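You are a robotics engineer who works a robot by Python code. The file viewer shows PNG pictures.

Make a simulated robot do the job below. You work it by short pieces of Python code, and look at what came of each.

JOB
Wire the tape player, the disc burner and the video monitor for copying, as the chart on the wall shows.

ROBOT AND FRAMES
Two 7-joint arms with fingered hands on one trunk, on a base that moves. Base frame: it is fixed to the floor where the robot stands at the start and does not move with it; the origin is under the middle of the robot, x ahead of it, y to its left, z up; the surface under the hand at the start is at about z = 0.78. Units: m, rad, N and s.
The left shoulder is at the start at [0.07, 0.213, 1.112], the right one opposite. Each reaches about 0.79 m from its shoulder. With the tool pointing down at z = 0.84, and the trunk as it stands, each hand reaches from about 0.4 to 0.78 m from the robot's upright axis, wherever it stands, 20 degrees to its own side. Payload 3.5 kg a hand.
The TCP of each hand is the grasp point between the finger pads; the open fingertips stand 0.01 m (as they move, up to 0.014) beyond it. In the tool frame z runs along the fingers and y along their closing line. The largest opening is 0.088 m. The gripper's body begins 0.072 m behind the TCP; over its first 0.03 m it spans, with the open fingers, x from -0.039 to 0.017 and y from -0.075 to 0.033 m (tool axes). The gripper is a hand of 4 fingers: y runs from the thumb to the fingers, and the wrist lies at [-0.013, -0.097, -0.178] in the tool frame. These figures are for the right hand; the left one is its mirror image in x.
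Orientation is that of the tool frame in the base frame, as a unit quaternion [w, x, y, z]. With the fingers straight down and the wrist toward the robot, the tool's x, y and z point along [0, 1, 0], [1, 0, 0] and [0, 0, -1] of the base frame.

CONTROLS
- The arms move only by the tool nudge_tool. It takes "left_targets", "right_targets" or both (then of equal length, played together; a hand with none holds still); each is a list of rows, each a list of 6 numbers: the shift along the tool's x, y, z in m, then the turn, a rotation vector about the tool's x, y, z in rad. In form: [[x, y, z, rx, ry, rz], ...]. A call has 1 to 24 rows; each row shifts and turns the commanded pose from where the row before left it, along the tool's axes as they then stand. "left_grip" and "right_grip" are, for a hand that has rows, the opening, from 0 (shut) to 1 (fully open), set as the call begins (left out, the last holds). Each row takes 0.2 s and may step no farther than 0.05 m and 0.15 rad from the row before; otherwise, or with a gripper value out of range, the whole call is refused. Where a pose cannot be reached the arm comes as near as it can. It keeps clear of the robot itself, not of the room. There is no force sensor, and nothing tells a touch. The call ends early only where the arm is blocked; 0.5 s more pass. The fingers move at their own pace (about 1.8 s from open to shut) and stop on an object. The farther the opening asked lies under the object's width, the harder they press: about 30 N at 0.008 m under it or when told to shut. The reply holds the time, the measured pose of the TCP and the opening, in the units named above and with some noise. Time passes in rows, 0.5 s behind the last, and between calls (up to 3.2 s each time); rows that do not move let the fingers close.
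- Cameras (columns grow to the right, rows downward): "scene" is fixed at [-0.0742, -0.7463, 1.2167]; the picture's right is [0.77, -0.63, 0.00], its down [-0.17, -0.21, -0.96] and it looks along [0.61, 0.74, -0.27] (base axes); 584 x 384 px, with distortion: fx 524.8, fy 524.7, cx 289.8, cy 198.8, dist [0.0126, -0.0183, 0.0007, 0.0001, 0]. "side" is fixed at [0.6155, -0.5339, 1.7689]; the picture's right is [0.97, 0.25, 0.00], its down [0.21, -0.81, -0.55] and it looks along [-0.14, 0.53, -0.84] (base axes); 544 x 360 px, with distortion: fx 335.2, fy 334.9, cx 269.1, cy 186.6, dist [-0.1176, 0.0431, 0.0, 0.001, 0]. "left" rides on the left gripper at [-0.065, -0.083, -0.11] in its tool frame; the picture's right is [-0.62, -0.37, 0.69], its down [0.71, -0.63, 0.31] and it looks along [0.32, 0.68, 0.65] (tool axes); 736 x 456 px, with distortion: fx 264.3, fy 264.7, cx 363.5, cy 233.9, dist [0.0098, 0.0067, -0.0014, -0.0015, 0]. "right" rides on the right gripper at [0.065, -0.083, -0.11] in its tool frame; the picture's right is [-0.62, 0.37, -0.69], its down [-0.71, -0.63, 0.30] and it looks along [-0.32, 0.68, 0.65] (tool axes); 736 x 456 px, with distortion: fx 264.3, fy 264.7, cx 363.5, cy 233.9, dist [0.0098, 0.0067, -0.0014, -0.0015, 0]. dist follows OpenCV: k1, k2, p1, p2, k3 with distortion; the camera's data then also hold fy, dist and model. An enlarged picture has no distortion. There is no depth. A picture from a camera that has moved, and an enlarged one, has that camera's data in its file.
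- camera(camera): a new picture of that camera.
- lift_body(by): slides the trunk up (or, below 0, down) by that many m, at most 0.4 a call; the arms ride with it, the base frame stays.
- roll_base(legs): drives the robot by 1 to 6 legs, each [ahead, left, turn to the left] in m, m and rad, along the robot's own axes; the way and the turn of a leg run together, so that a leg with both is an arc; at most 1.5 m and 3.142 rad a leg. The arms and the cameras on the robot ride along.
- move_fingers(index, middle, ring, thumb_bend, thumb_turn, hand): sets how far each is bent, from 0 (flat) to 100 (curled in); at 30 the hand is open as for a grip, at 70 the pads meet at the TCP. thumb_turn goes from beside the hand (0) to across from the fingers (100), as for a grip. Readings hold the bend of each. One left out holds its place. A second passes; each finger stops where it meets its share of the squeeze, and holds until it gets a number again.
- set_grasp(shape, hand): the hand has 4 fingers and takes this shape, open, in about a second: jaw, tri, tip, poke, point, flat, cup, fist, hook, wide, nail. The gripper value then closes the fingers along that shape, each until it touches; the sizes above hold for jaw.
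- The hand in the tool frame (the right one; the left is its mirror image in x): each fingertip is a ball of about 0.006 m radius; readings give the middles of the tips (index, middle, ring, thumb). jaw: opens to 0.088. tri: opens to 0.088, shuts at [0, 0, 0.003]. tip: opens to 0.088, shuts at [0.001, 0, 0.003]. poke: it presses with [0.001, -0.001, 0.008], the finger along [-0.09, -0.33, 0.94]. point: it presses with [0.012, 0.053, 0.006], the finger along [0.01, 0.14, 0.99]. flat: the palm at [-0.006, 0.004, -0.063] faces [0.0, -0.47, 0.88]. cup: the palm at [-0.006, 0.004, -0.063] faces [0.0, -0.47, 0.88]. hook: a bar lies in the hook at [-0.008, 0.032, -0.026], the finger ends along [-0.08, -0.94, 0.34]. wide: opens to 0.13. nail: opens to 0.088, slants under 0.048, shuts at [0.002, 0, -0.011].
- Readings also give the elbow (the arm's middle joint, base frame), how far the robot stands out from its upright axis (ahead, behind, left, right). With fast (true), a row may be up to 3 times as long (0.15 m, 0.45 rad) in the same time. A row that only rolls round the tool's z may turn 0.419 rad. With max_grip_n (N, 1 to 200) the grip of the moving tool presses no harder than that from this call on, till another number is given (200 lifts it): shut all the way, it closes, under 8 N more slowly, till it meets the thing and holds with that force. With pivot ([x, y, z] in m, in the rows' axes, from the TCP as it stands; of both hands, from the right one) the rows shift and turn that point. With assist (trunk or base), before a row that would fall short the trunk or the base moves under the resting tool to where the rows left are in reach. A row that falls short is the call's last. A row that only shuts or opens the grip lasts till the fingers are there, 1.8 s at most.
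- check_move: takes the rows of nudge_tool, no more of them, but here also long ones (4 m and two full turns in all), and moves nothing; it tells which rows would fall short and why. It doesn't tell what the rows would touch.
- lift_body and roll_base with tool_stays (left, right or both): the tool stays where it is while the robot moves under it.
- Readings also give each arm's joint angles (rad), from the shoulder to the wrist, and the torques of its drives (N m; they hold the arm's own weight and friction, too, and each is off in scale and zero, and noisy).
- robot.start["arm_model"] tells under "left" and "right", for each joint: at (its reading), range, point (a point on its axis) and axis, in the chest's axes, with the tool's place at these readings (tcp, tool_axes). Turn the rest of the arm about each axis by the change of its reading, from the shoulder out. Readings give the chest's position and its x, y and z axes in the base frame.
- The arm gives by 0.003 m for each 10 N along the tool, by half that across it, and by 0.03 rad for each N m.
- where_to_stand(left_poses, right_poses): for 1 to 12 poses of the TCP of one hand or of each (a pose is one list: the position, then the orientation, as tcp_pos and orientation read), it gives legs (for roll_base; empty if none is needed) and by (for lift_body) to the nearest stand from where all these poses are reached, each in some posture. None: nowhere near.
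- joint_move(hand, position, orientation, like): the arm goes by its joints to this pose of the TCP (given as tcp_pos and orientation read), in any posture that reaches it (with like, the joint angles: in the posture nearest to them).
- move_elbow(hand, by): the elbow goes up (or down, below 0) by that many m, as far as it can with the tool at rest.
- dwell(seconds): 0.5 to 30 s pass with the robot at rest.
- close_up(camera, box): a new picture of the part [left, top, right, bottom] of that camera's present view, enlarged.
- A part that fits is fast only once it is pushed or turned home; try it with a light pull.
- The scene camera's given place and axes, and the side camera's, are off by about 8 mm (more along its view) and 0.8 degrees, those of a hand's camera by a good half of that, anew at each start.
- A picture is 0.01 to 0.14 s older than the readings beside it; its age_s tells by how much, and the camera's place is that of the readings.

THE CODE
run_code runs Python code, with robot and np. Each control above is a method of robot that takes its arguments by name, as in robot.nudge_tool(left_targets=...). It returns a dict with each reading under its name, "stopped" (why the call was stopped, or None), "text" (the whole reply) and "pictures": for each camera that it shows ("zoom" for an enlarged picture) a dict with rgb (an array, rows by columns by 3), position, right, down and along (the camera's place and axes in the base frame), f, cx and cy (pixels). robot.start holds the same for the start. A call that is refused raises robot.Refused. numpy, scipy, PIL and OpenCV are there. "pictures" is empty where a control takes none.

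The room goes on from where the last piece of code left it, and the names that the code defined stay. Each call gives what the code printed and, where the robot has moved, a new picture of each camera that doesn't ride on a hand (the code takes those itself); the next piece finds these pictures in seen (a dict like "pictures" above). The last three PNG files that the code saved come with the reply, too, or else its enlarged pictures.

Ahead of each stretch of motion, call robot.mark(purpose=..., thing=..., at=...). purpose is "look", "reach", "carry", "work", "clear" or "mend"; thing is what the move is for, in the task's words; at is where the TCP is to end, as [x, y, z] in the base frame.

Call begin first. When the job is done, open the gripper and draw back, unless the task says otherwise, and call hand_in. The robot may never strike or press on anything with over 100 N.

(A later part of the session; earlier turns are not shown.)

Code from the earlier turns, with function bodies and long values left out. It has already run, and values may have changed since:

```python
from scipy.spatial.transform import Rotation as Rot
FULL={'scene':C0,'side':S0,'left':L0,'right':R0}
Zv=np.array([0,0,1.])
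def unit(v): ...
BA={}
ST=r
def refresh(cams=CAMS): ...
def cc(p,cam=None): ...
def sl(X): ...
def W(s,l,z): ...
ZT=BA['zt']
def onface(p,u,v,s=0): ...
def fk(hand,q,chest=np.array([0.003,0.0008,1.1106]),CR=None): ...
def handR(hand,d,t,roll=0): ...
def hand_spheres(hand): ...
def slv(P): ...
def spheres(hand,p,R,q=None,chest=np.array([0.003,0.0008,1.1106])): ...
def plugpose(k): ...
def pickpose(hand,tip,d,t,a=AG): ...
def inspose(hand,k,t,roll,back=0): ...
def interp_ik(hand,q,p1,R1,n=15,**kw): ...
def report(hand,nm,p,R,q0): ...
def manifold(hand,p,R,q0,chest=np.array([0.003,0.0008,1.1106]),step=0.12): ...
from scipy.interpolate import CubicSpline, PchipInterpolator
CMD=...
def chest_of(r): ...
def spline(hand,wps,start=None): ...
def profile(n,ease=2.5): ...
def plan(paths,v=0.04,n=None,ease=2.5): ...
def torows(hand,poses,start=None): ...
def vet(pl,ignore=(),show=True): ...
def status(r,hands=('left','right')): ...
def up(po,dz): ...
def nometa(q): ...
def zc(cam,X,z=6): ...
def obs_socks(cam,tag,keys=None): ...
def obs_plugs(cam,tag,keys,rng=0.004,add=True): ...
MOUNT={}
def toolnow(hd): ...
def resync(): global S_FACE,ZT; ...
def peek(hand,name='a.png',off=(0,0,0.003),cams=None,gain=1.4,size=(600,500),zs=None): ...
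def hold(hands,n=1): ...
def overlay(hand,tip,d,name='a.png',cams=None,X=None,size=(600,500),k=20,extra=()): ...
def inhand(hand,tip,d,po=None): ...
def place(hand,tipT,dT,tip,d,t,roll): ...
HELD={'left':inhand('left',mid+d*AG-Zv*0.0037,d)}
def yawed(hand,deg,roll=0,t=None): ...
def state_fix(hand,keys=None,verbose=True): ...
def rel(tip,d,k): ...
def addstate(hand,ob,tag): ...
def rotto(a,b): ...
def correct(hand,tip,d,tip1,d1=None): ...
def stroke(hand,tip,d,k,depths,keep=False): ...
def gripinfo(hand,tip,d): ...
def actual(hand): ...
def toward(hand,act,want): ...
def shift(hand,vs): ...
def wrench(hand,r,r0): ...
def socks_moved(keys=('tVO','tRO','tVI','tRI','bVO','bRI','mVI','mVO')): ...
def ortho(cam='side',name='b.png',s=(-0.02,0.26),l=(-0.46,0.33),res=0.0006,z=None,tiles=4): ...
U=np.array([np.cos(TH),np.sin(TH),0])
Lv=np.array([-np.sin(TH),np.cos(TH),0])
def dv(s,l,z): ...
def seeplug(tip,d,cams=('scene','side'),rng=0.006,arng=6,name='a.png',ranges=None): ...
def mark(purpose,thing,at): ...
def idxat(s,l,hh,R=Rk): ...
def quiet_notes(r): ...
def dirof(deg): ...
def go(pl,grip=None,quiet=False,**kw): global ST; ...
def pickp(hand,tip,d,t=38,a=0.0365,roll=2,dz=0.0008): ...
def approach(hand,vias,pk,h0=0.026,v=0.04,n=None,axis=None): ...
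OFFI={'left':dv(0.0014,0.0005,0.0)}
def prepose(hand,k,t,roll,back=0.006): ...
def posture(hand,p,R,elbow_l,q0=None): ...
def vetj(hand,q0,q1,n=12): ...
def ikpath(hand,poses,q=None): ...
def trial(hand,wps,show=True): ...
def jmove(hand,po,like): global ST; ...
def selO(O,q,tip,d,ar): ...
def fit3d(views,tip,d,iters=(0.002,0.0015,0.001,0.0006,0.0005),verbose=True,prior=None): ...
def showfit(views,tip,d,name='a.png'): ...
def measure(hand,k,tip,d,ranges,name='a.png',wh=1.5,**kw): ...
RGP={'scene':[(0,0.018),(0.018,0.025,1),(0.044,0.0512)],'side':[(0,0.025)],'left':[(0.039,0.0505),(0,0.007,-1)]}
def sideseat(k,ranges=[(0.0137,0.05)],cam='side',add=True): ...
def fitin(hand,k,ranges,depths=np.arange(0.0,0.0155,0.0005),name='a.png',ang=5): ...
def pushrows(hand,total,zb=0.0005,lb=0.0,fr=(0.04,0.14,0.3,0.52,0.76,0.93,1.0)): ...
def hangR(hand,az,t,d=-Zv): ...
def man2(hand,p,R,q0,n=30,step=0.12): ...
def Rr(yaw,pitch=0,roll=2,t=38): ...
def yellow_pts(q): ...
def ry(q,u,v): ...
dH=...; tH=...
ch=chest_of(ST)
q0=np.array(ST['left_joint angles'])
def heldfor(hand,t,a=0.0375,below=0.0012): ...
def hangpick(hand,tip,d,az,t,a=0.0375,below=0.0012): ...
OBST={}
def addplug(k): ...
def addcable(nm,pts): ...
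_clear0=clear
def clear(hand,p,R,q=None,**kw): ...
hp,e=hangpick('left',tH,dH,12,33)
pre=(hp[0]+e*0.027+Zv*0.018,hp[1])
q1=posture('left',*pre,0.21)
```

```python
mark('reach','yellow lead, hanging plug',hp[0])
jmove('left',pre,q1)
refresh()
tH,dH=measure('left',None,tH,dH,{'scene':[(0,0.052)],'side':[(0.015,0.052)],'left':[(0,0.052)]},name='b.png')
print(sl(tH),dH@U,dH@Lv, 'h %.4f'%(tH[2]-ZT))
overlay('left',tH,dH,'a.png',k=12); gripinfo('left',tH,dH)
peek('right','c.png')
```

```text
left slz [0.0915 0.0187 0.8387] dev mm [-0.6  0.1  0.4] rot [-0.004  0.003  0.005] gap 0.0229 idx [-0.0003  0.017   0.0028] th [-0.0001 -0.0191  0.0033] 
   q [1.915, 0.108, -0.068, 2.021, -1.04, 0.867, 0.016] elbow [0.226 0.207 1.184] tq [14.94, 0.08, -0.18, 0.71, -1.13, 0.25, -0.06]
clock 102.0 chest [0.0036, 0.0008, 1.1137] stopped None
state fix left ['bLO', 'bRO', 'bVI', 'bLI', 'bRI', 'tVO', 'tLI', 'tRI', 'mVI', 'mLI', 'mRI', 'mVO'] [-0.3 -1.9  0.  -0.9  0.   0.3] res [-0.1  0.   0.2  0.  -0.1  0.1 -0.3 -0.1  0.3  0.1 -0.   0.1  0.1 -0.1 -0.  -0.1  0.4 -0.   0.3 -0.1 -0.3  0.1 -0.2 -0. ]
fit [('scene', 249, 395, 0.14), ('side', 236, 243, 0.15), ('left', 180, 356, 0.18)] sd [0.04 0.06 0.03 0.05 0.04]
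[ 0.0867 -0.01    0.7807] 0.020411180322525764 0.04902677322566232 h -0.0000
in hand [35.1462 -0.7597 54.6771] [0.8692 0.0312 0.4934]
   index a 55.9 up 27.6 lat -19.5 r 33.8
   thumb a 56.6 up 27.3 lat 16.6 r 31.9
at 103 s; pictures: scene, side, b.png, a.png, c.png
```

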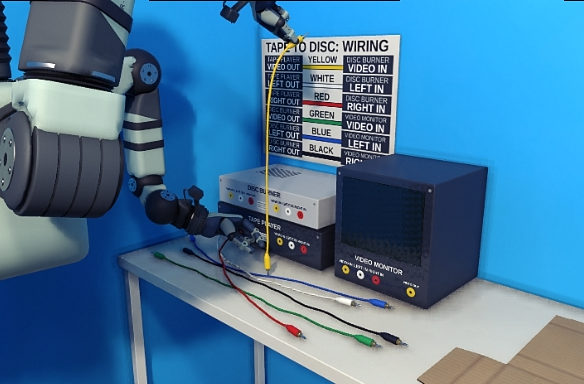

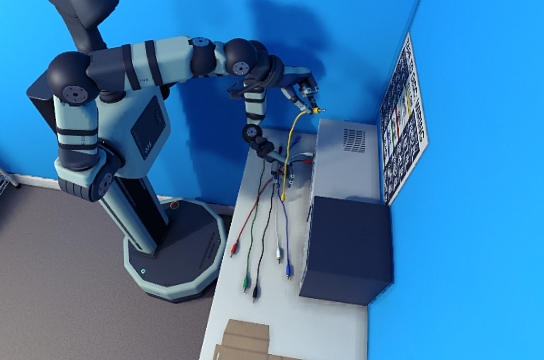

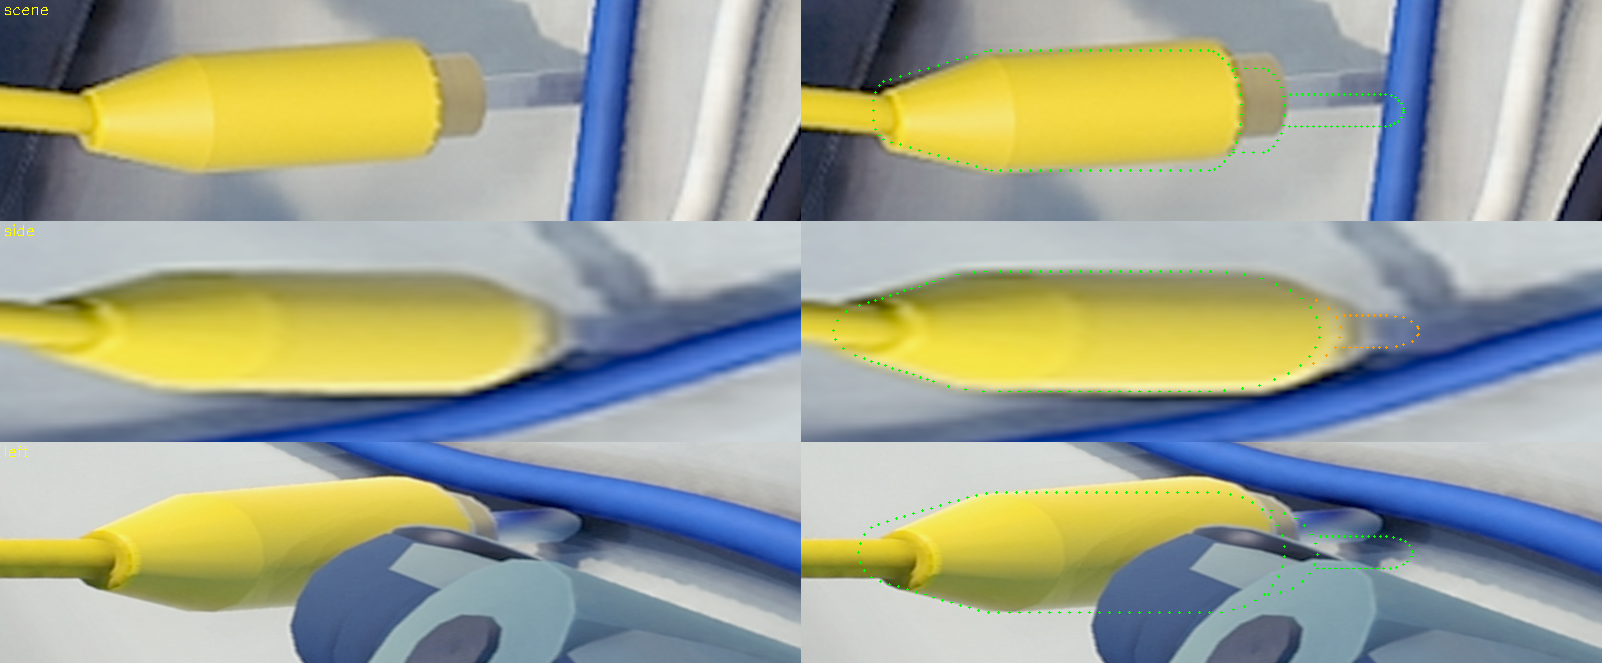

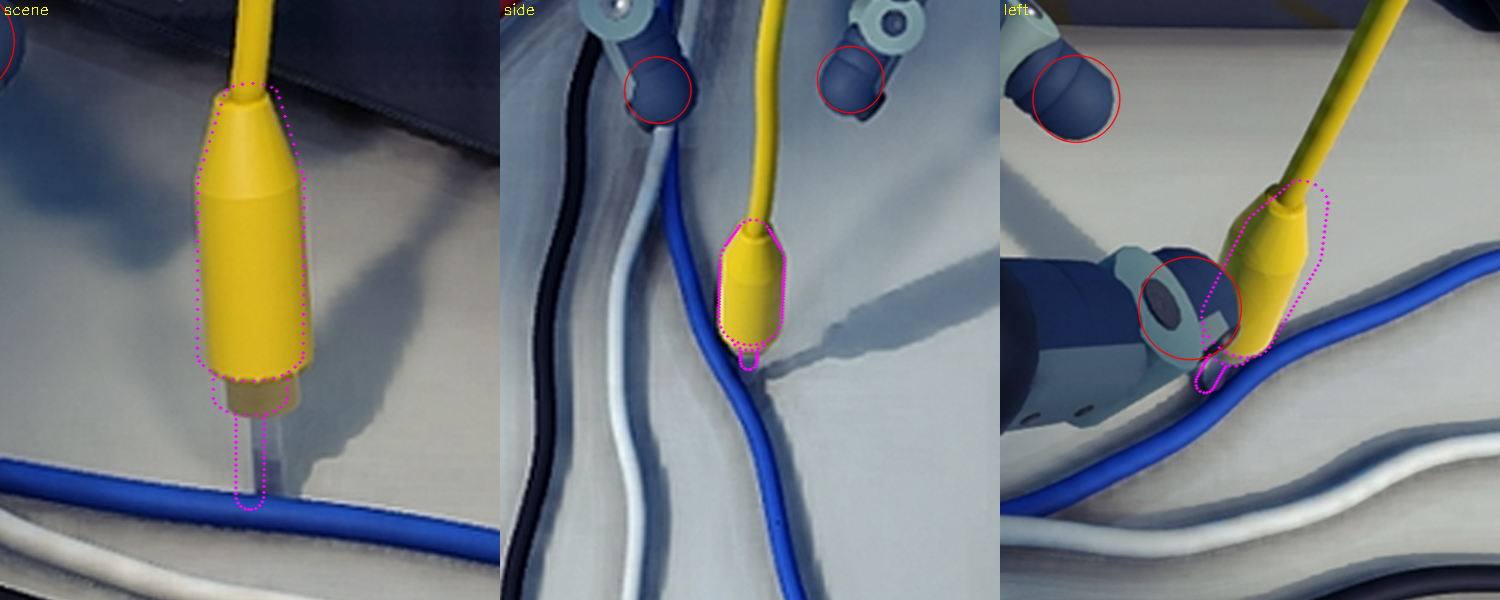

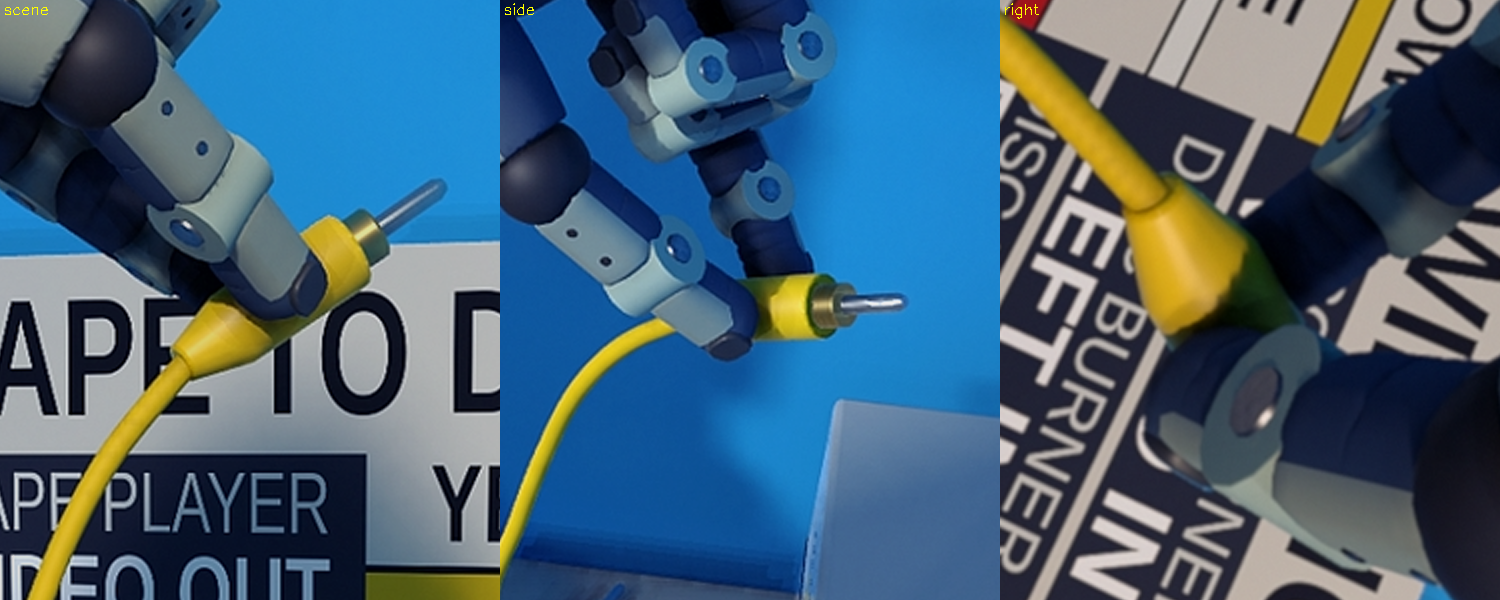

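```python
refresh()
RH={'scene':[(0.004,0.052)],'side':[(0.015,0.052)],'left':[(0.036,0.052)]}
tH,dH=measure('left',None,tH,dH,RH,name='b.png',iters=(0.003,0.003,0.002,0.002,0.0015,0.001,0.0006,0.0005))
print(sl(tH),dH@U,dH@Lv, 'h %.4f'%(tH[2]-ZT))
gripinfo('left',tH,dH)
p,R=toolnow('right'); tt=p+R@np.array([-0.0345,-0.0015,0.015]); dd=R@unit([-0.95,0,0.3])
V=[(zc('scene',tt-dd*.022),[(0,0.024),(0.043,0.052)],1),(zc('side',tt-dd*.022),[(0,0.026)],1)]
tt,dd=fit3d(V,tt,dd,iters=(0.004,0.004,0.003,0.002,0.0015,0.001,0.0006)); showfit(V,tt,dd,'a.png'); print(inhand('right',tt,dd), np.degrees(np.arcsin(inhand('right',tt,dd)[1][2])))
```

```text
state fix left ['bLO', 'bRO', 'bVI', 'bLI', 'bRI', 'tVO', 'tLI', 'tRI', 'mVI', 'mLI', 'mRI', 'mVO'] [-0.3 -1.9  0.  -0.9  0.   0.3] res [-0.1  0.   0.2  0.  -0.1  0.1 -0.4 -0.1  0.3  0.1 -0.   0.1  0.1 -0.1 -0.  -0.1  0.4 -0.   0.3 -0.1 -0.3  0.2 -0.2 -0. ]
fit [('scene', 338, 353, 0.15), ('side', 233, 241, 0.16), ('left', 93, 110, 0.23)] sd [0.05 0.07 0.04 0.05 0.05]
[ 0.0868 -0.0133  0.7806] 0.020476205978959487 -0.03868611417024841 h -0.0002
in hand [33.5647 -1.4871 57.4889] [0.824  0.0129 0.5664]
   index a 58.6 up 25.9 lat -19.2 r 32.3
   thumb a 58.7 up 25.6 lat 16.9 r 30.6
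fit [('scene', 282, 307, 0.1), ('side', 222, 228, 0.2)] sd [0.04 0.06 0.03 0.14 0.04]
(array([-0.034 , -0.0026,  0.015 ]), array([-0.9562, -0.0765,  0.2824])) 16.40593997682899
at 103 s; pictures: b.png, a.png
```

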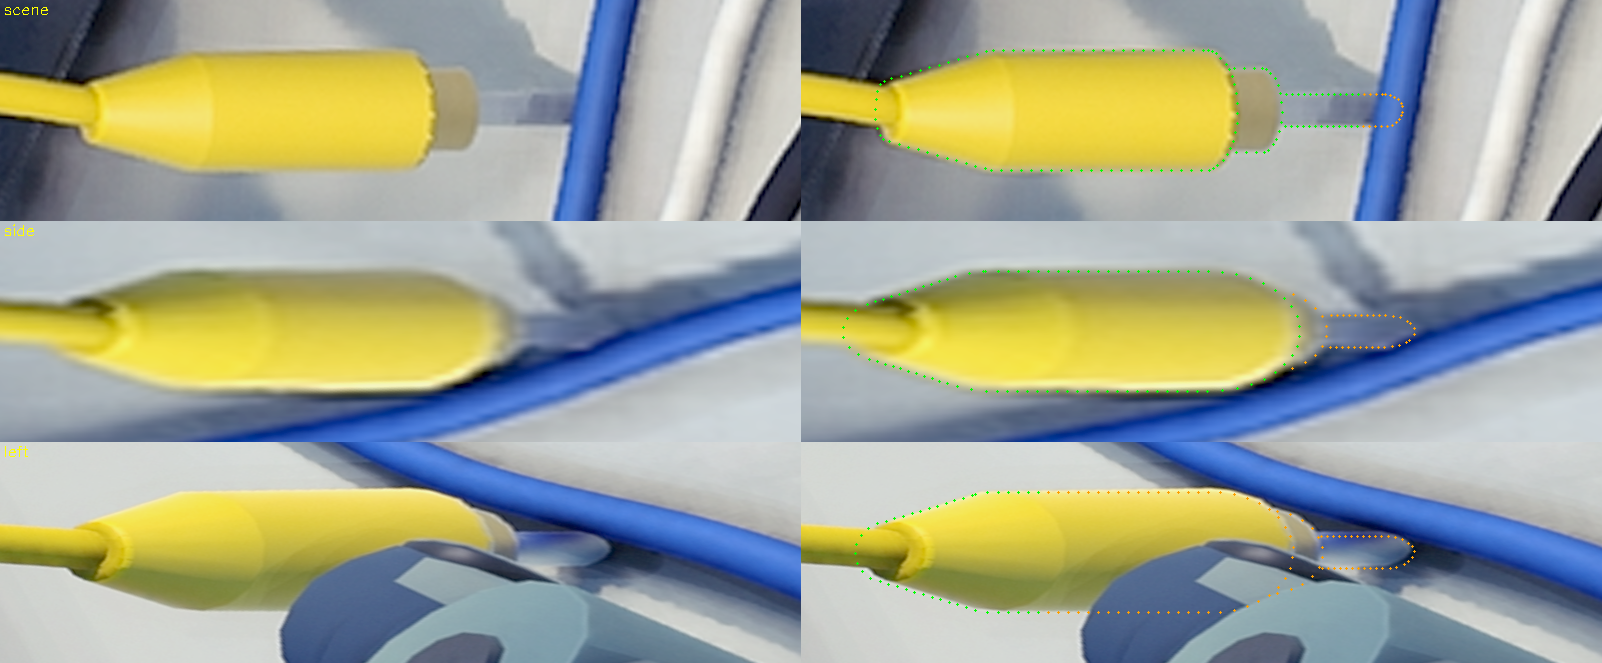

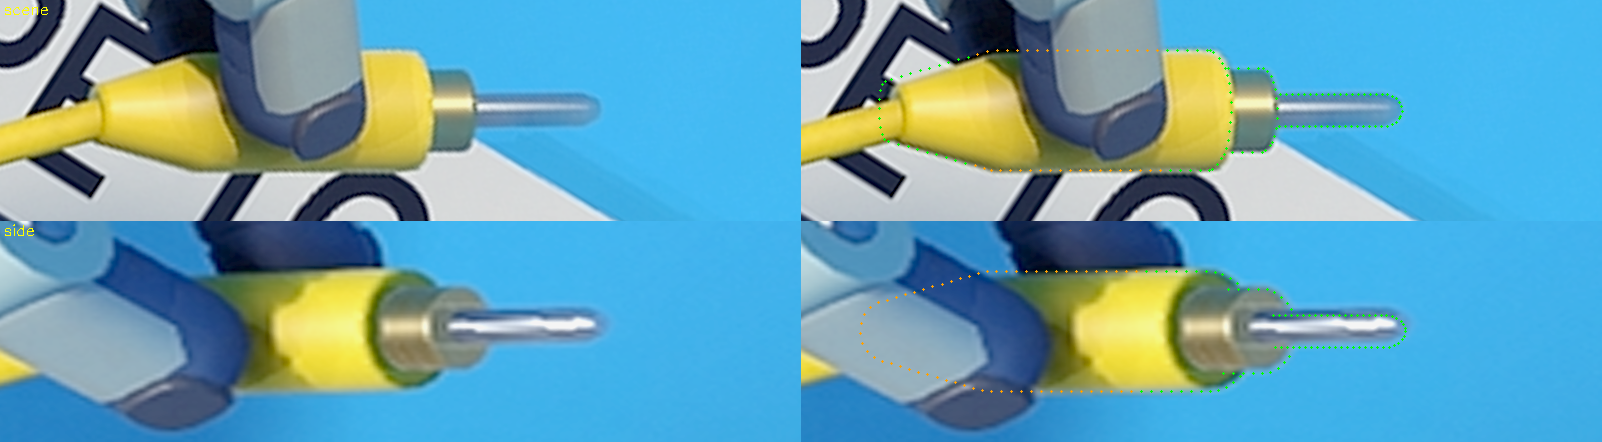

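```python
def camtool(hand):
    fx,ob,n=state_fix(hand,verbose=False); p,R=toolnow(hand); f=FULL[hand]; R=Rot.from_rotvec(n[3:]).as_matrix()@R
    return f['position']+n[:3]-R@MOUNT[hand][0],R
act=camtool('left'); print(sl(act[0])-sl(CMD['left'][0]))
hp,e=hangpick('left',tH,dH,12,33,a=0.0372,below=0.001)
hp=(hp[0]+hp[1][:,1]*0.001,hp[1])
tg=toward('left',act,hp)
pl=plan({'left':[(tg[0]+e*0.012+Zv*0.004,tg[1]),tg]},v=0.014); vet(pl)
go(pl)
refresh()
RH={'scene':[(0.004,0.026),(0.046,0.052)],'side':[(0.015,0.052)],'left':[(0.041,0.052)]}
tH,dH=measure('left',None,tH,dH,RH,name='b.png',iters=(0.002,0.002,0.0015,0.001,0.0006,0.0005))
print(sl(tH),dH@U,dH@Lv); gripinfo('left',tH,dH); overlay('left',tH,dH,'a.png')
```

```text
[-0.0004 -0.0014  0.0012]
left 4 rows; ikerr 0.0001 q [ 1.82  0.07  0.    1.91 -0.98  0.92  0.06] {'table': (24, 9, 3), 'red': (39, 16, 1), 'white': (23, 10, 3)} | ['every row is in reach']
left slz [ 0.086  -0.0092  0.8185] dev mm [-1.2 -0.2  0.5] rot [-0.    -0.001  0.006] gap 0.0229 idx [-0.0003  0.017   0.0028] th [-0.0001 -0.0191  0.0033] 
   q [1.826, 0.073, 0.007, 1.923, -0.99, 0.925, 0.049] elbow [0.225 0.194 1.163] tq [14.23, -0.45, 0.05, 0.08, -1.14, 0.25, -0.01]
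clock 103.8 chest [0.0037, 0.0008, 1.1136] stopped None
state fix left ['bRO', 'bVI', 'bLI', 'bRI', 'tLI', 'tRI', 'mVI', 'mLI', 'mRI', 'mVO'] [ 0.6 -1.3 -0.7  0.1  0.2  0.8] res [ 0.1  0.  -0.1  0.  -0.3 -0.   0.4  0.1  0.1 -0.1 -0.1 -0.   0.5 -0.   0.2  0.1 -0.4  0.1 -0.3 -0.3]
fit [('scene', 235, 248, 0.11), ('side', 233, 241, 0.2), ('left', 72, 83, 0.26)] sd [0.06 0.07 0.04 0.05 0.05]
[ 0.0865 -0.0131  0.7807] 0.028020348887157244 -0.026178599584258836
in hand [32.0455 -0.9005 22.3904] [0.8445 0.0077 0.5354]
   index a 37.7 up -0.8 lat -18.2 r 18.2
   thumb a 37.5 up -1.1 lat 17.9 r 17.9
at 104 s; pictures: scene, side, b.png, a.png
```

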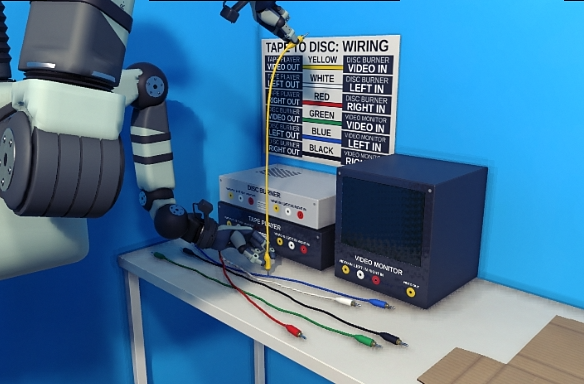

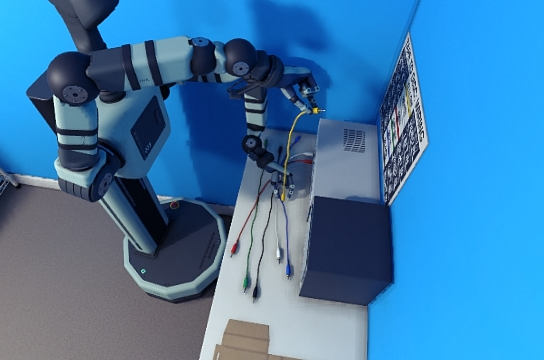

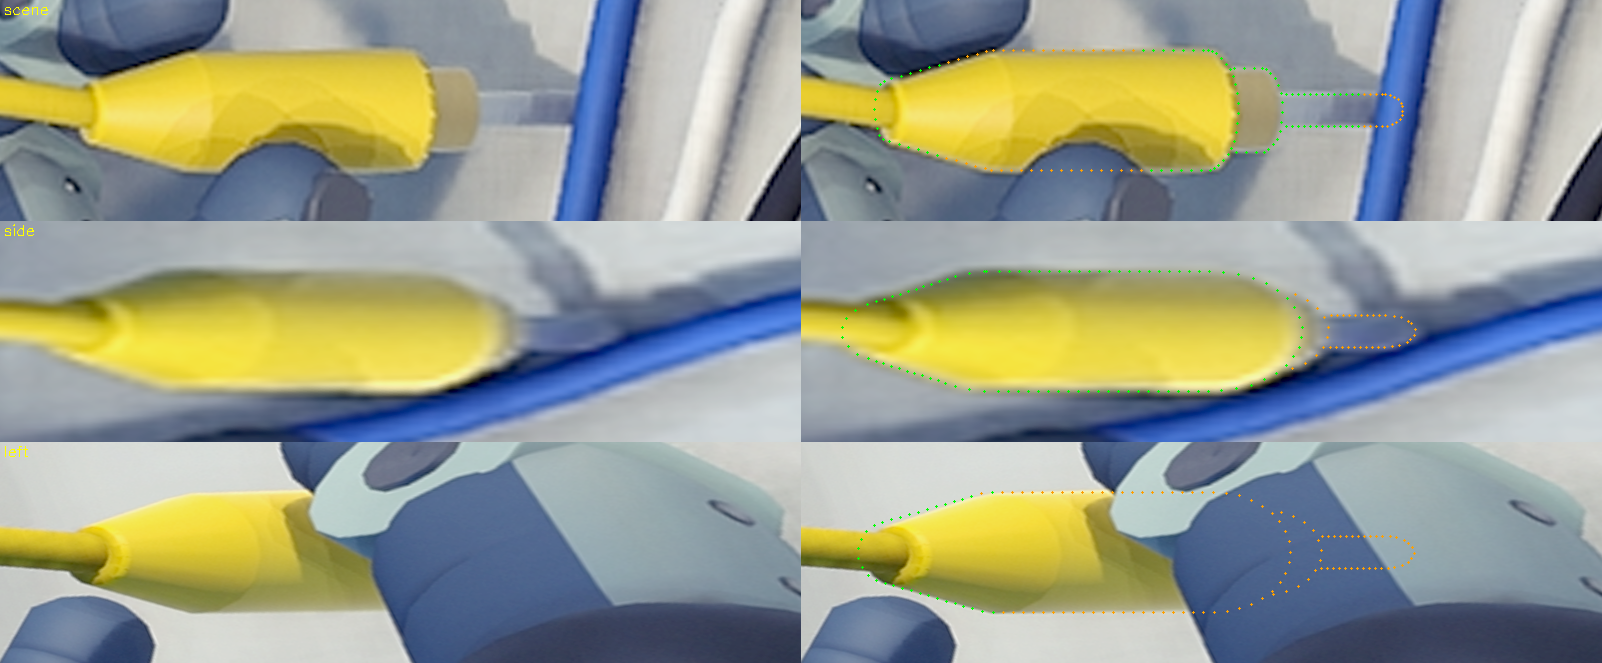

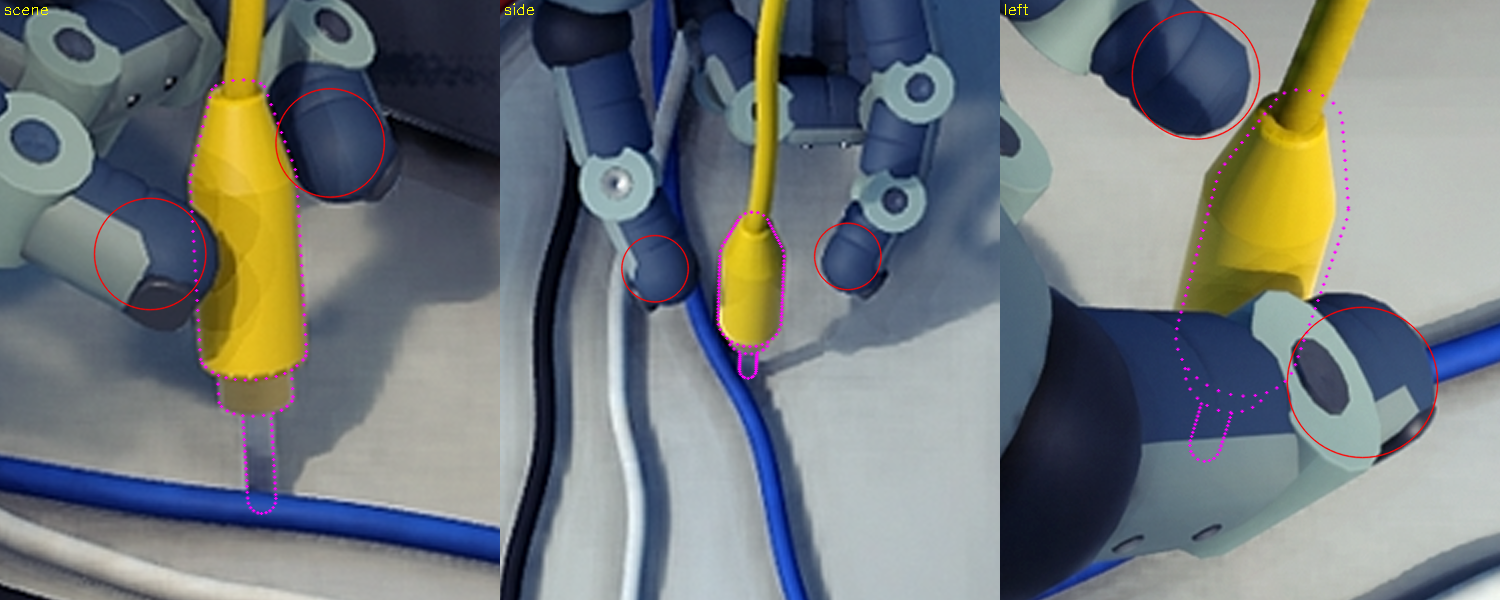

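```python
go(hold(['left'],1),grip={'left':0.0},max_grip_n=6)
refresh()
tH,dH=measure('left',None,tH,dH,RH,name='b.png',iters=(0.003,0.002,0.002,0.0015,0.001,0.0006,0.0005))
print(sl(tH),dH@U,dH@Lv); HL=gripinfo('left',tH,dH); overlay('left',tH,dH,'a.png')
```

```text
left slz [ 0.0869 -0.0089  0.8175] dev mm [-0.3  0.1 -0.5] rot [ 0.    -0.001  0.005] gap 0.0085 idx [0.0002 0.0108 0.0023] th [ 0.0006 -0.0088  0.0018] 
   q [1.824, 0.073, 0.007, 1.923, -0.99, 0.923, 0.047] elbow [0.221 0.193 1.159] tq [14.71, -0.46, 0.09, 0.42, -1.21, 0.26, -0.01]
clock 105.3 chest [0.0037, 0.0008, 1.1136] stopped None
state fix left ['bRO', 'bVI', 'bLI', 'bRI', 'tLI', 'tRI', 'mVI', 'mLI', 'mRI', 'mVO'] [-0.5 -0.9  1.3 -0.3 -0.6 -0.2] res [ 0.  -0.  -0.1  0.1 -0.4 -0.1  0.4  0.1  0.1 -0.  -0.1 -0.   0.5  0.   0.3 -0.  -0.3  0.1 -0.2 -0.1]
fit [('scene', 232, 250, 0.14), ('side', 234, 241, 0.2), ('left', 73, 83, 0.15)] sd [0.06 0.08 0.04 0.06 0.05]
[ 0.0859 -0.0128  0.7807] -0.017508085859072743 -0.041170999181262116
in hand [31.3668 -0.1387 21.9101] [ 0.8409 -0.0391  0.5397]
   index a 37.2 up -0.3 lat -9.5 r 9.5
   thumb a 36.4 up 0.3 lat 10.1 r 10.1
at 105 s; pictures: scene, side, b.png, a.png
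```

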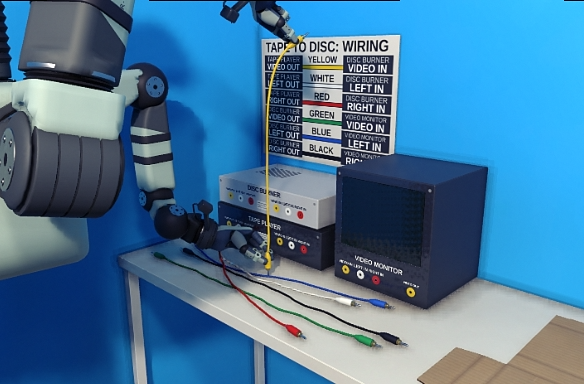

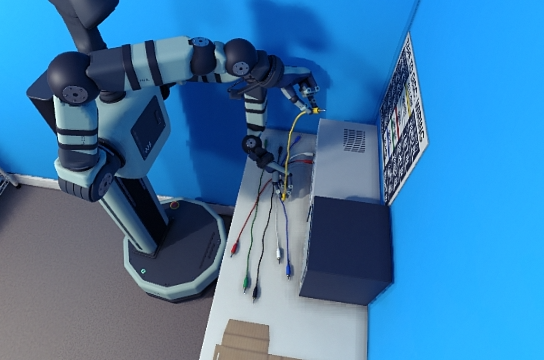

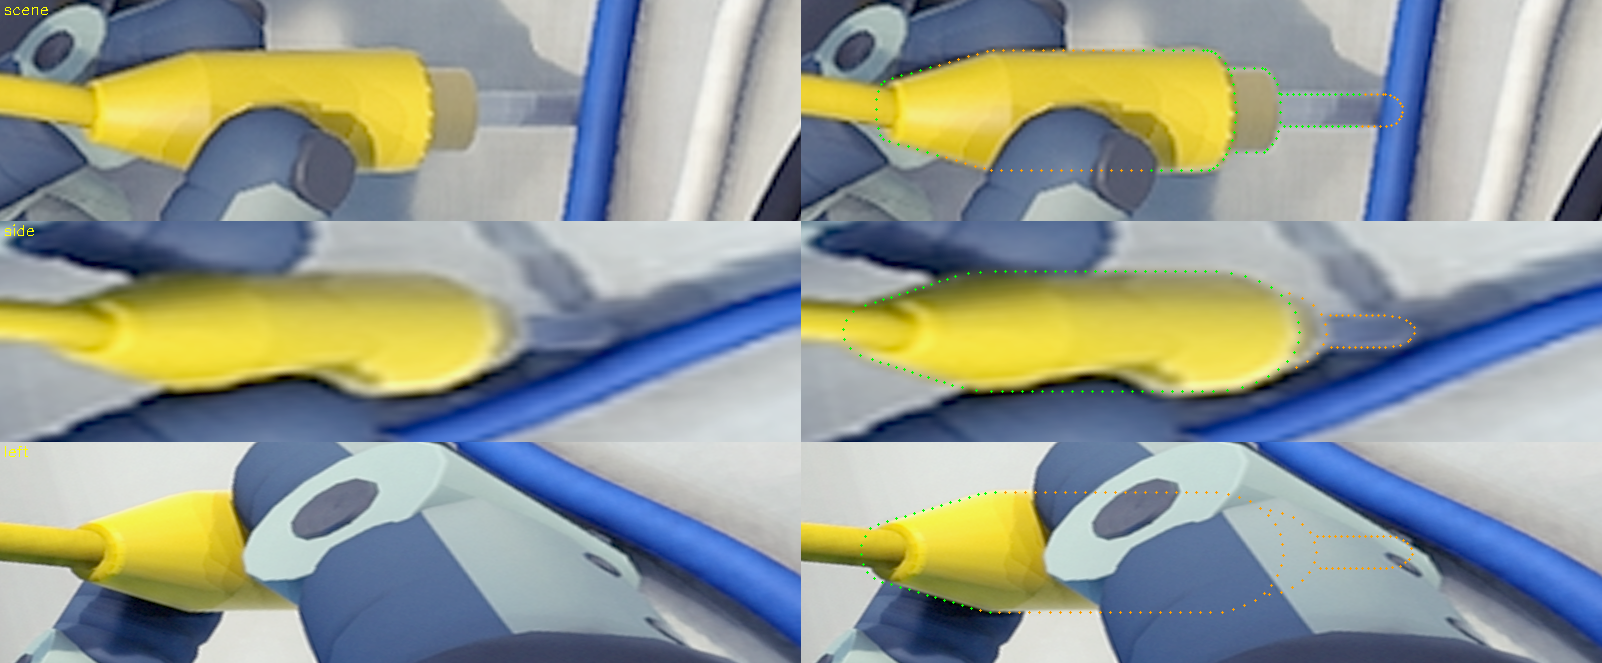

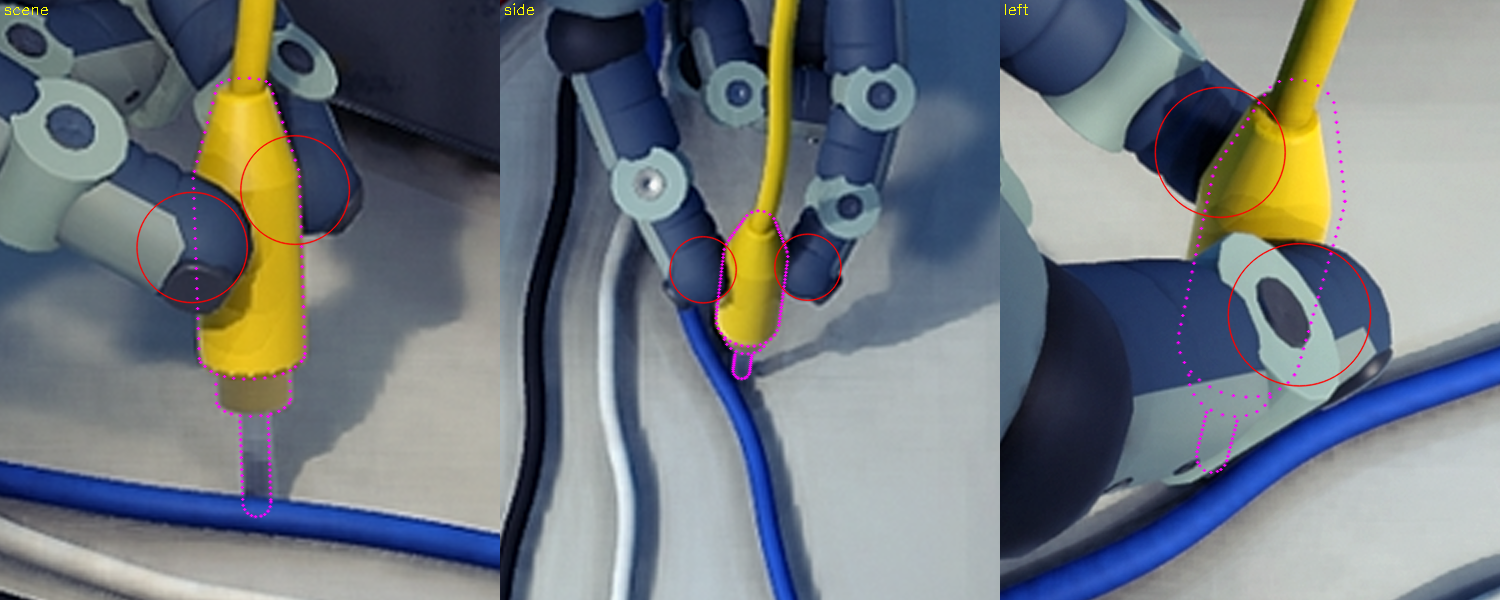

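```python
HELD['left']=HL; OFFI['left']=np.zeros(3)
HELD['right']=(np.array([-0.034,-0.002,0.0148]),unit([-0.958,-0.05,0.28]))
def sight(hand,p,R,q,targets):
    P,r=spheres(hand,p,R,q,chest=chest_of(ST)); out={}
    for cam in ('scene','side'):
        o=cc(FULL[cam],cam)['position']
        for k in targets:
            X=BA['sock'][k]-U*0.025; d=unit(X-o); v=P-o; tt=np.clip(v@d,0,np.linalg.norm(X-o)); ds=np.linalg.norm(v-tt[:,None]*d,axis=1)-r; out[cam[:2]+k]=round(ds.min()*1000)
    return out
pL,RL=CMD['left']; preL=prepose('left','tVO',33,23,back=0.007)
def slerp(Ra,Rb,f): return Rot.from_rotvec(Rot.from_matrix(Rb@Ra.T).as_rotvec()*f).as_matrix()@Ra
wL=[(pL+dv(0.001,0.006,0.016),slerp(RL,preL[1],0.04)),(W(0.085,0.07,ZT+0.088),slerp(RL,preL[1],0.42)),(W(0.07,0.16,ZT+0.092),slerp(RL,preL[1],0.88)),(W(0.056,0.208,ZT+0.068),preL[1]),preL]
pR,RR=CMD['right']; Rw=handR('right',dirof(-72),20,2)
wR=[(pR+dv(0.004,-0.004,-0.012),RR),(W(0.06,-0.085,ZT+0.39),slerp(RR,Rw,0.3)),(W(0.07,-0.125,ZT+0.24),slerp(RR,Rw,0.7)),(W(0.066,-0.15,ZT+0.11),Rw),(W(0.062,-0.16,ZT+0.05),Rw)]
pl=plan({'left':wL,'right':wR},v=0.04,ease=3.5); vet(pl)
def rear(hand,po): return po[0]+po[1]@(HELD[hand][0]-HELD[hand][1]*0.0515), -po[1]@HELD[hand][1]
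for a,b in zip(pl['left'],pl['right']):
    (A,da),(B,db)=rear('left',a),rear('right',b); c=B-A; L=np.linalg.norm(c)
    an=[np.arccos(da@c/L),np.arccos(-db@c/L)]
    print(sl(A).round(3),sl(B).round(3),'chord %.3f'%L,'need %.3f'%(L+sum(0.035*(x-np.sin(x)) for x in an)),np.degrees(an).round())
qr=ikpath('right',pl['right']); print(sight('right',*wR[-1],qr,['tVO','bVO','bRO']))
ql=ikpath('left',pl['left']); print(sl(fk('left',ql,chest_of(ST))[2][3]))
```

```text
left 25 rows; ikerr 0.0001 q [ 2.   -0.23 -0.74  1.77 -1.01  0.21 -1.69] {'tape': (31, 9, 24), 'burner': (35, 9, 23), 'wallL': (7, 22, 24), 'table': (28, 9, 0), 'tLO': (11, 11, 24), 'tRO': (33, 11, 24), 'red': (29, 3, 24), 'white': (3, 3, 24)} | ['every row is in reach']
right 25 rows; ikerr 0.0001 q [ 2.18 -0.14  0.35  1.77  0.39  0.26 -0.34] {'monitor': (26, 3, 24)} | ['every row is in reach']
[ 0.086 -0.009  0.835] [ 0.048 -0.035  1.228] chord 0.396 need 0.400 [ 7. 52.]
[ 0.087 -0.005  0.846] [ 0.052 -0.038  1.217] chord 0.374 need 0.378 [ 7. 51.]
[0.087 0.001 0.853] [ 0.057 -0.047  1.202] chord 0.354 need 0.358 [ 9. 51.]
[0.088 0.008 0.86 ] [ 0.061 -0.056  1.191] chord 0.338 need 0.343 [11. 51.]
[0.089 0.016 0.866] [ 0.064 -0.064  1.182] chord 0.328 need 0.332 [14. 52.]
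[0.089 0.024 0.87 ] [ 0.066 -0.07   1.173] chord 0.318 need 0.323 [17. 51.]
[0.09  0.033 0.873] [ 0.069 -0.077  1.161] chord 0.308 need 0.312 [20. 50.]
[0.09  0.041 0.876] [ 0.071 -0.084  1.142] chord 0.295 need 0.299 [24. 49.]
[0.091 0.05  0.877] [ 0.072 -0.09   1.123] chord 0.283 need 0.287 [28. 47.]
[0.091 0.059 0.878] [ 0.074 -0.095  1.103] chord 0.273 need 0.277 [33. 45.]
[0.091 0.068 0.878] [ 0.075 -0.099  1.083] chord 0.265 need 0.269 [37. 42.]
[0.091 0.076 0.878] [ 0.076 -0.103  1.062] chord 0.258 need 0.262 [42. 39.]
[0.091 0.084 0.877] [ 0.077 -0.108  1.042] chord 0.253 need 0.258 [47. 36.]
[0.091 0.092 0.877] [ 0.077 -0.112  1.022] chord 0.251 need 0.256 [52. 33.]
[0.091 0.101 0.876] [ 0.076 -0.116  1.002] chord 0.250 need 0.256 [57. 29.]
[0.09  0.109 0.876] [ 0.075 -0.119  0.981] chord 0.252 need 0.260 [62. 25.]
[0.089 0.119 0.875] [ 0.074 -0.123  0.961] chord 0.257 need 0.266 [67. 22.]
[0.087 0.129 0.874] [ 0.073 -0.127  0.941] chord 0.265 need 0.276 [72. 18.]
[0.086 0.141 0.874] [ 0.072 -0.13   0.921] chord 0.276 need 0.288 [76. 15.]
[0.083 0.154 0.873] [ 0.071 -0.134  0.9  ] chord 0.289 need 0.304 [81. 13.]
[0.081 0.169 0.87 ] [ 0.07  -0.137  0.879] chord 0.307 need 0.324 [85. 13.]
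[0.077 0.187 0.863] [ 0.069 -0.141  0.859] chord 0.327 need 0.347 [88. 14.]
[0.069 0.208 0.846] [ 0.067 -0.144  0.84 ] chord 0.352 need 0.372 [90. 16.]
[0.061 0.215 0.826] [ 0.066 -0.146  0.829] chord 0.360 need 0.380 [89. 16.]
[0.059 0.216 0.821] [ 0.066 -0.146  0.825] chord 0.362 need 0.382 [89. 17.]
{'sctVO': 42, 'scbVO': 58, 'scbRO': 27, 'sitVO': 144, 'sibVO': 161, 'sibRO': 140}
[0.2434 0.1275 1.2155]
at 105 s; pictures: scene, side
```

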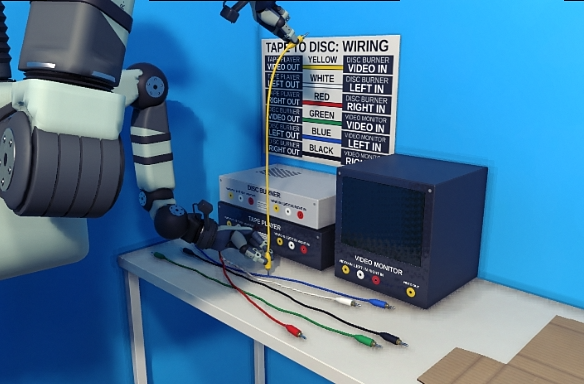

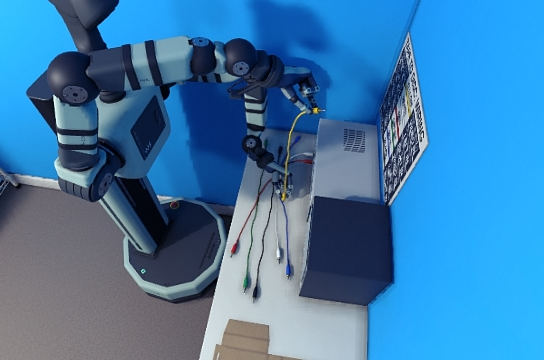

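```python
preL=prepose('left','tVO',33,25.5,back=0.007)
wL=[(pL+dv(0.001,0.006,0.016),slerp(RL,preL[1],0.04)),(W(0.085,0.07,ZT+0.088),slerp(RL,preL[1],0.42)),(W(0.07,0.16,ZT+0.092),slerp(RL,preL[1],0.88)),(W(0.056,0.208,ZT+0.068),preL[1]),preL]
wR=[(pR+dv(0.004,-0.008,-0.008),RR),(W(0.065,-0.125,ZT+0.39),slerp(RR,Rw,0.35)),(W(0.078,-0.195,ZT+0.25),slerp(RR,Rw,0.75)),(W(0.07,-0.185,ZT+0.115),Rw),(W(0.062,-0.16,ZT+0.05),Rw)]
pl=plan({'left':wL,'right':wR},n=24,ease=3.0); vet(pl)
out=[]
for a,b in zip(pl['left'],pl['right']):
    (A,da),(B,db)=rear('left',a),rear('right',b); c=B-A; L=np.linalg.norm(c); an=[np.arccos(da@c/L),np.arccos(-db@c/L)]
    out.append(L+sum(0.035*(x-np.sin(x)) for x in an))
print(np.round(out,3)); rows=np.array(torows('left',pl['left'])); print(np.linalg.norm(rows[:,3:],axis=1).max())
assert max(out)<0.402
mark('carry','yellow plug to tape player VIDEO OUT',preL[0])
go(pl,max_grip_n=10)
refresh()
p,R=toolnow('left'); tip=p+R@HELD['left'][0]; d=R@HELD['left'][1]
tip,d=measure('left','tVO',tip,d,RGP,name='a.png',iters=(0.003,0.002,0.0015,0.001,0.0006,0.0005))
gripinfo('left',tip,d); overlay('left',tip,d,'b.png')
```

```text
left 24 rows; ikerr 0.0001 q [ 2.   -0.26 -0.74  1.78 -0.98  0.21 -1.67] {'tape': (31, 9, 23), 'burner': (35, 10, 23), 'wallL': (19, 22, 23), 'table': (28, 0, 23), 'tLO': (10, 11, 23), 'tRO': (32, 11, 23), 'red': (29, 3, 23), 'white': (2, 3, 23)} | ['every row is in reach']
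right 24 rows; ikerr 0.0000 q [ 2.17 -0.12  0.38  1.77  0.41  0.27 -0.35] {'monitor': (26, 3, 23)} | ['every row is in reach']
[0.399 0.378 0.361 0.349 0.341 0.335 0.329 0.324 0.32  0.32  0.32  0.321 0.322 0.321 0.32  0.32  0.324 0.33  0.339 0.351 0.364 0.38  0.382 0.382]
0.12208462053864759
left slz [0.045  0.2193 0.8221] dev mm [-0.2  2.6 -0.5] rot [ 0.    -0.001 -0.   ] gap 0.0097 idx [-0.0012  0.0107  0.0036] th [ 0.0006 -0.0088  0.0018] 
   q [2.117, -0.129, -0.546, 1.824, -0.785, 0.131, -1.78] elbow [0.253 0.152 1.243] tq [15.67, -1.28, -3.81, -1.01, -0.46, 0.27, 0.01]
right slz [ 0.0624 -0.1603  0.8313] dev mm [ 0.4 -0.3  0.5] rot [-0.005  0.002 -0.   ] gap 0.0049 idx [0.0012 0.007  0.0043] th [ 0.0017 -0.0102  0.003 ] 
   q [2.192, -0.126, 0.375, 1.785, 0.415, 0.269, -0.34] elbow [ 0.304 -0.2    1.258] tq [13.17, 1.12, 1.33, -3.66, 0.14, 0.37, -0.01]
clock 111.3 chest [0.0041, 0.0007, 1.1112] stopped None
state fix left ['bVO', 'bRI', 'tRI'] [-1.2  0.2 -0.3  0.5  0.2 -1.9] res [ 0.1  0.1 -0.1 -0.4  0.   0.1]
fit [('scene', 195, 227, 0.13), ('side', 234, 249, 0.2), ('left', 89, 105, 0.05)] sd [0.03 0.04 0.03 0.03 0.03]
tip vs tVO (s,l,z) mm [ 6.97  1.81 -1.35] yaw/pitch deg [ 0.  -1.9]
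in hand [30.9154  0.2522 22.6643] [ 0.8244 -0.0251  0.5654]
   index a 37.5 up -2.4 lat -9.5 r 9.8
   thumb a 36.6 up 0.1 lat 10.0 r 10.0
at 111 s; pictures: scene, side, a.png, b.png
```

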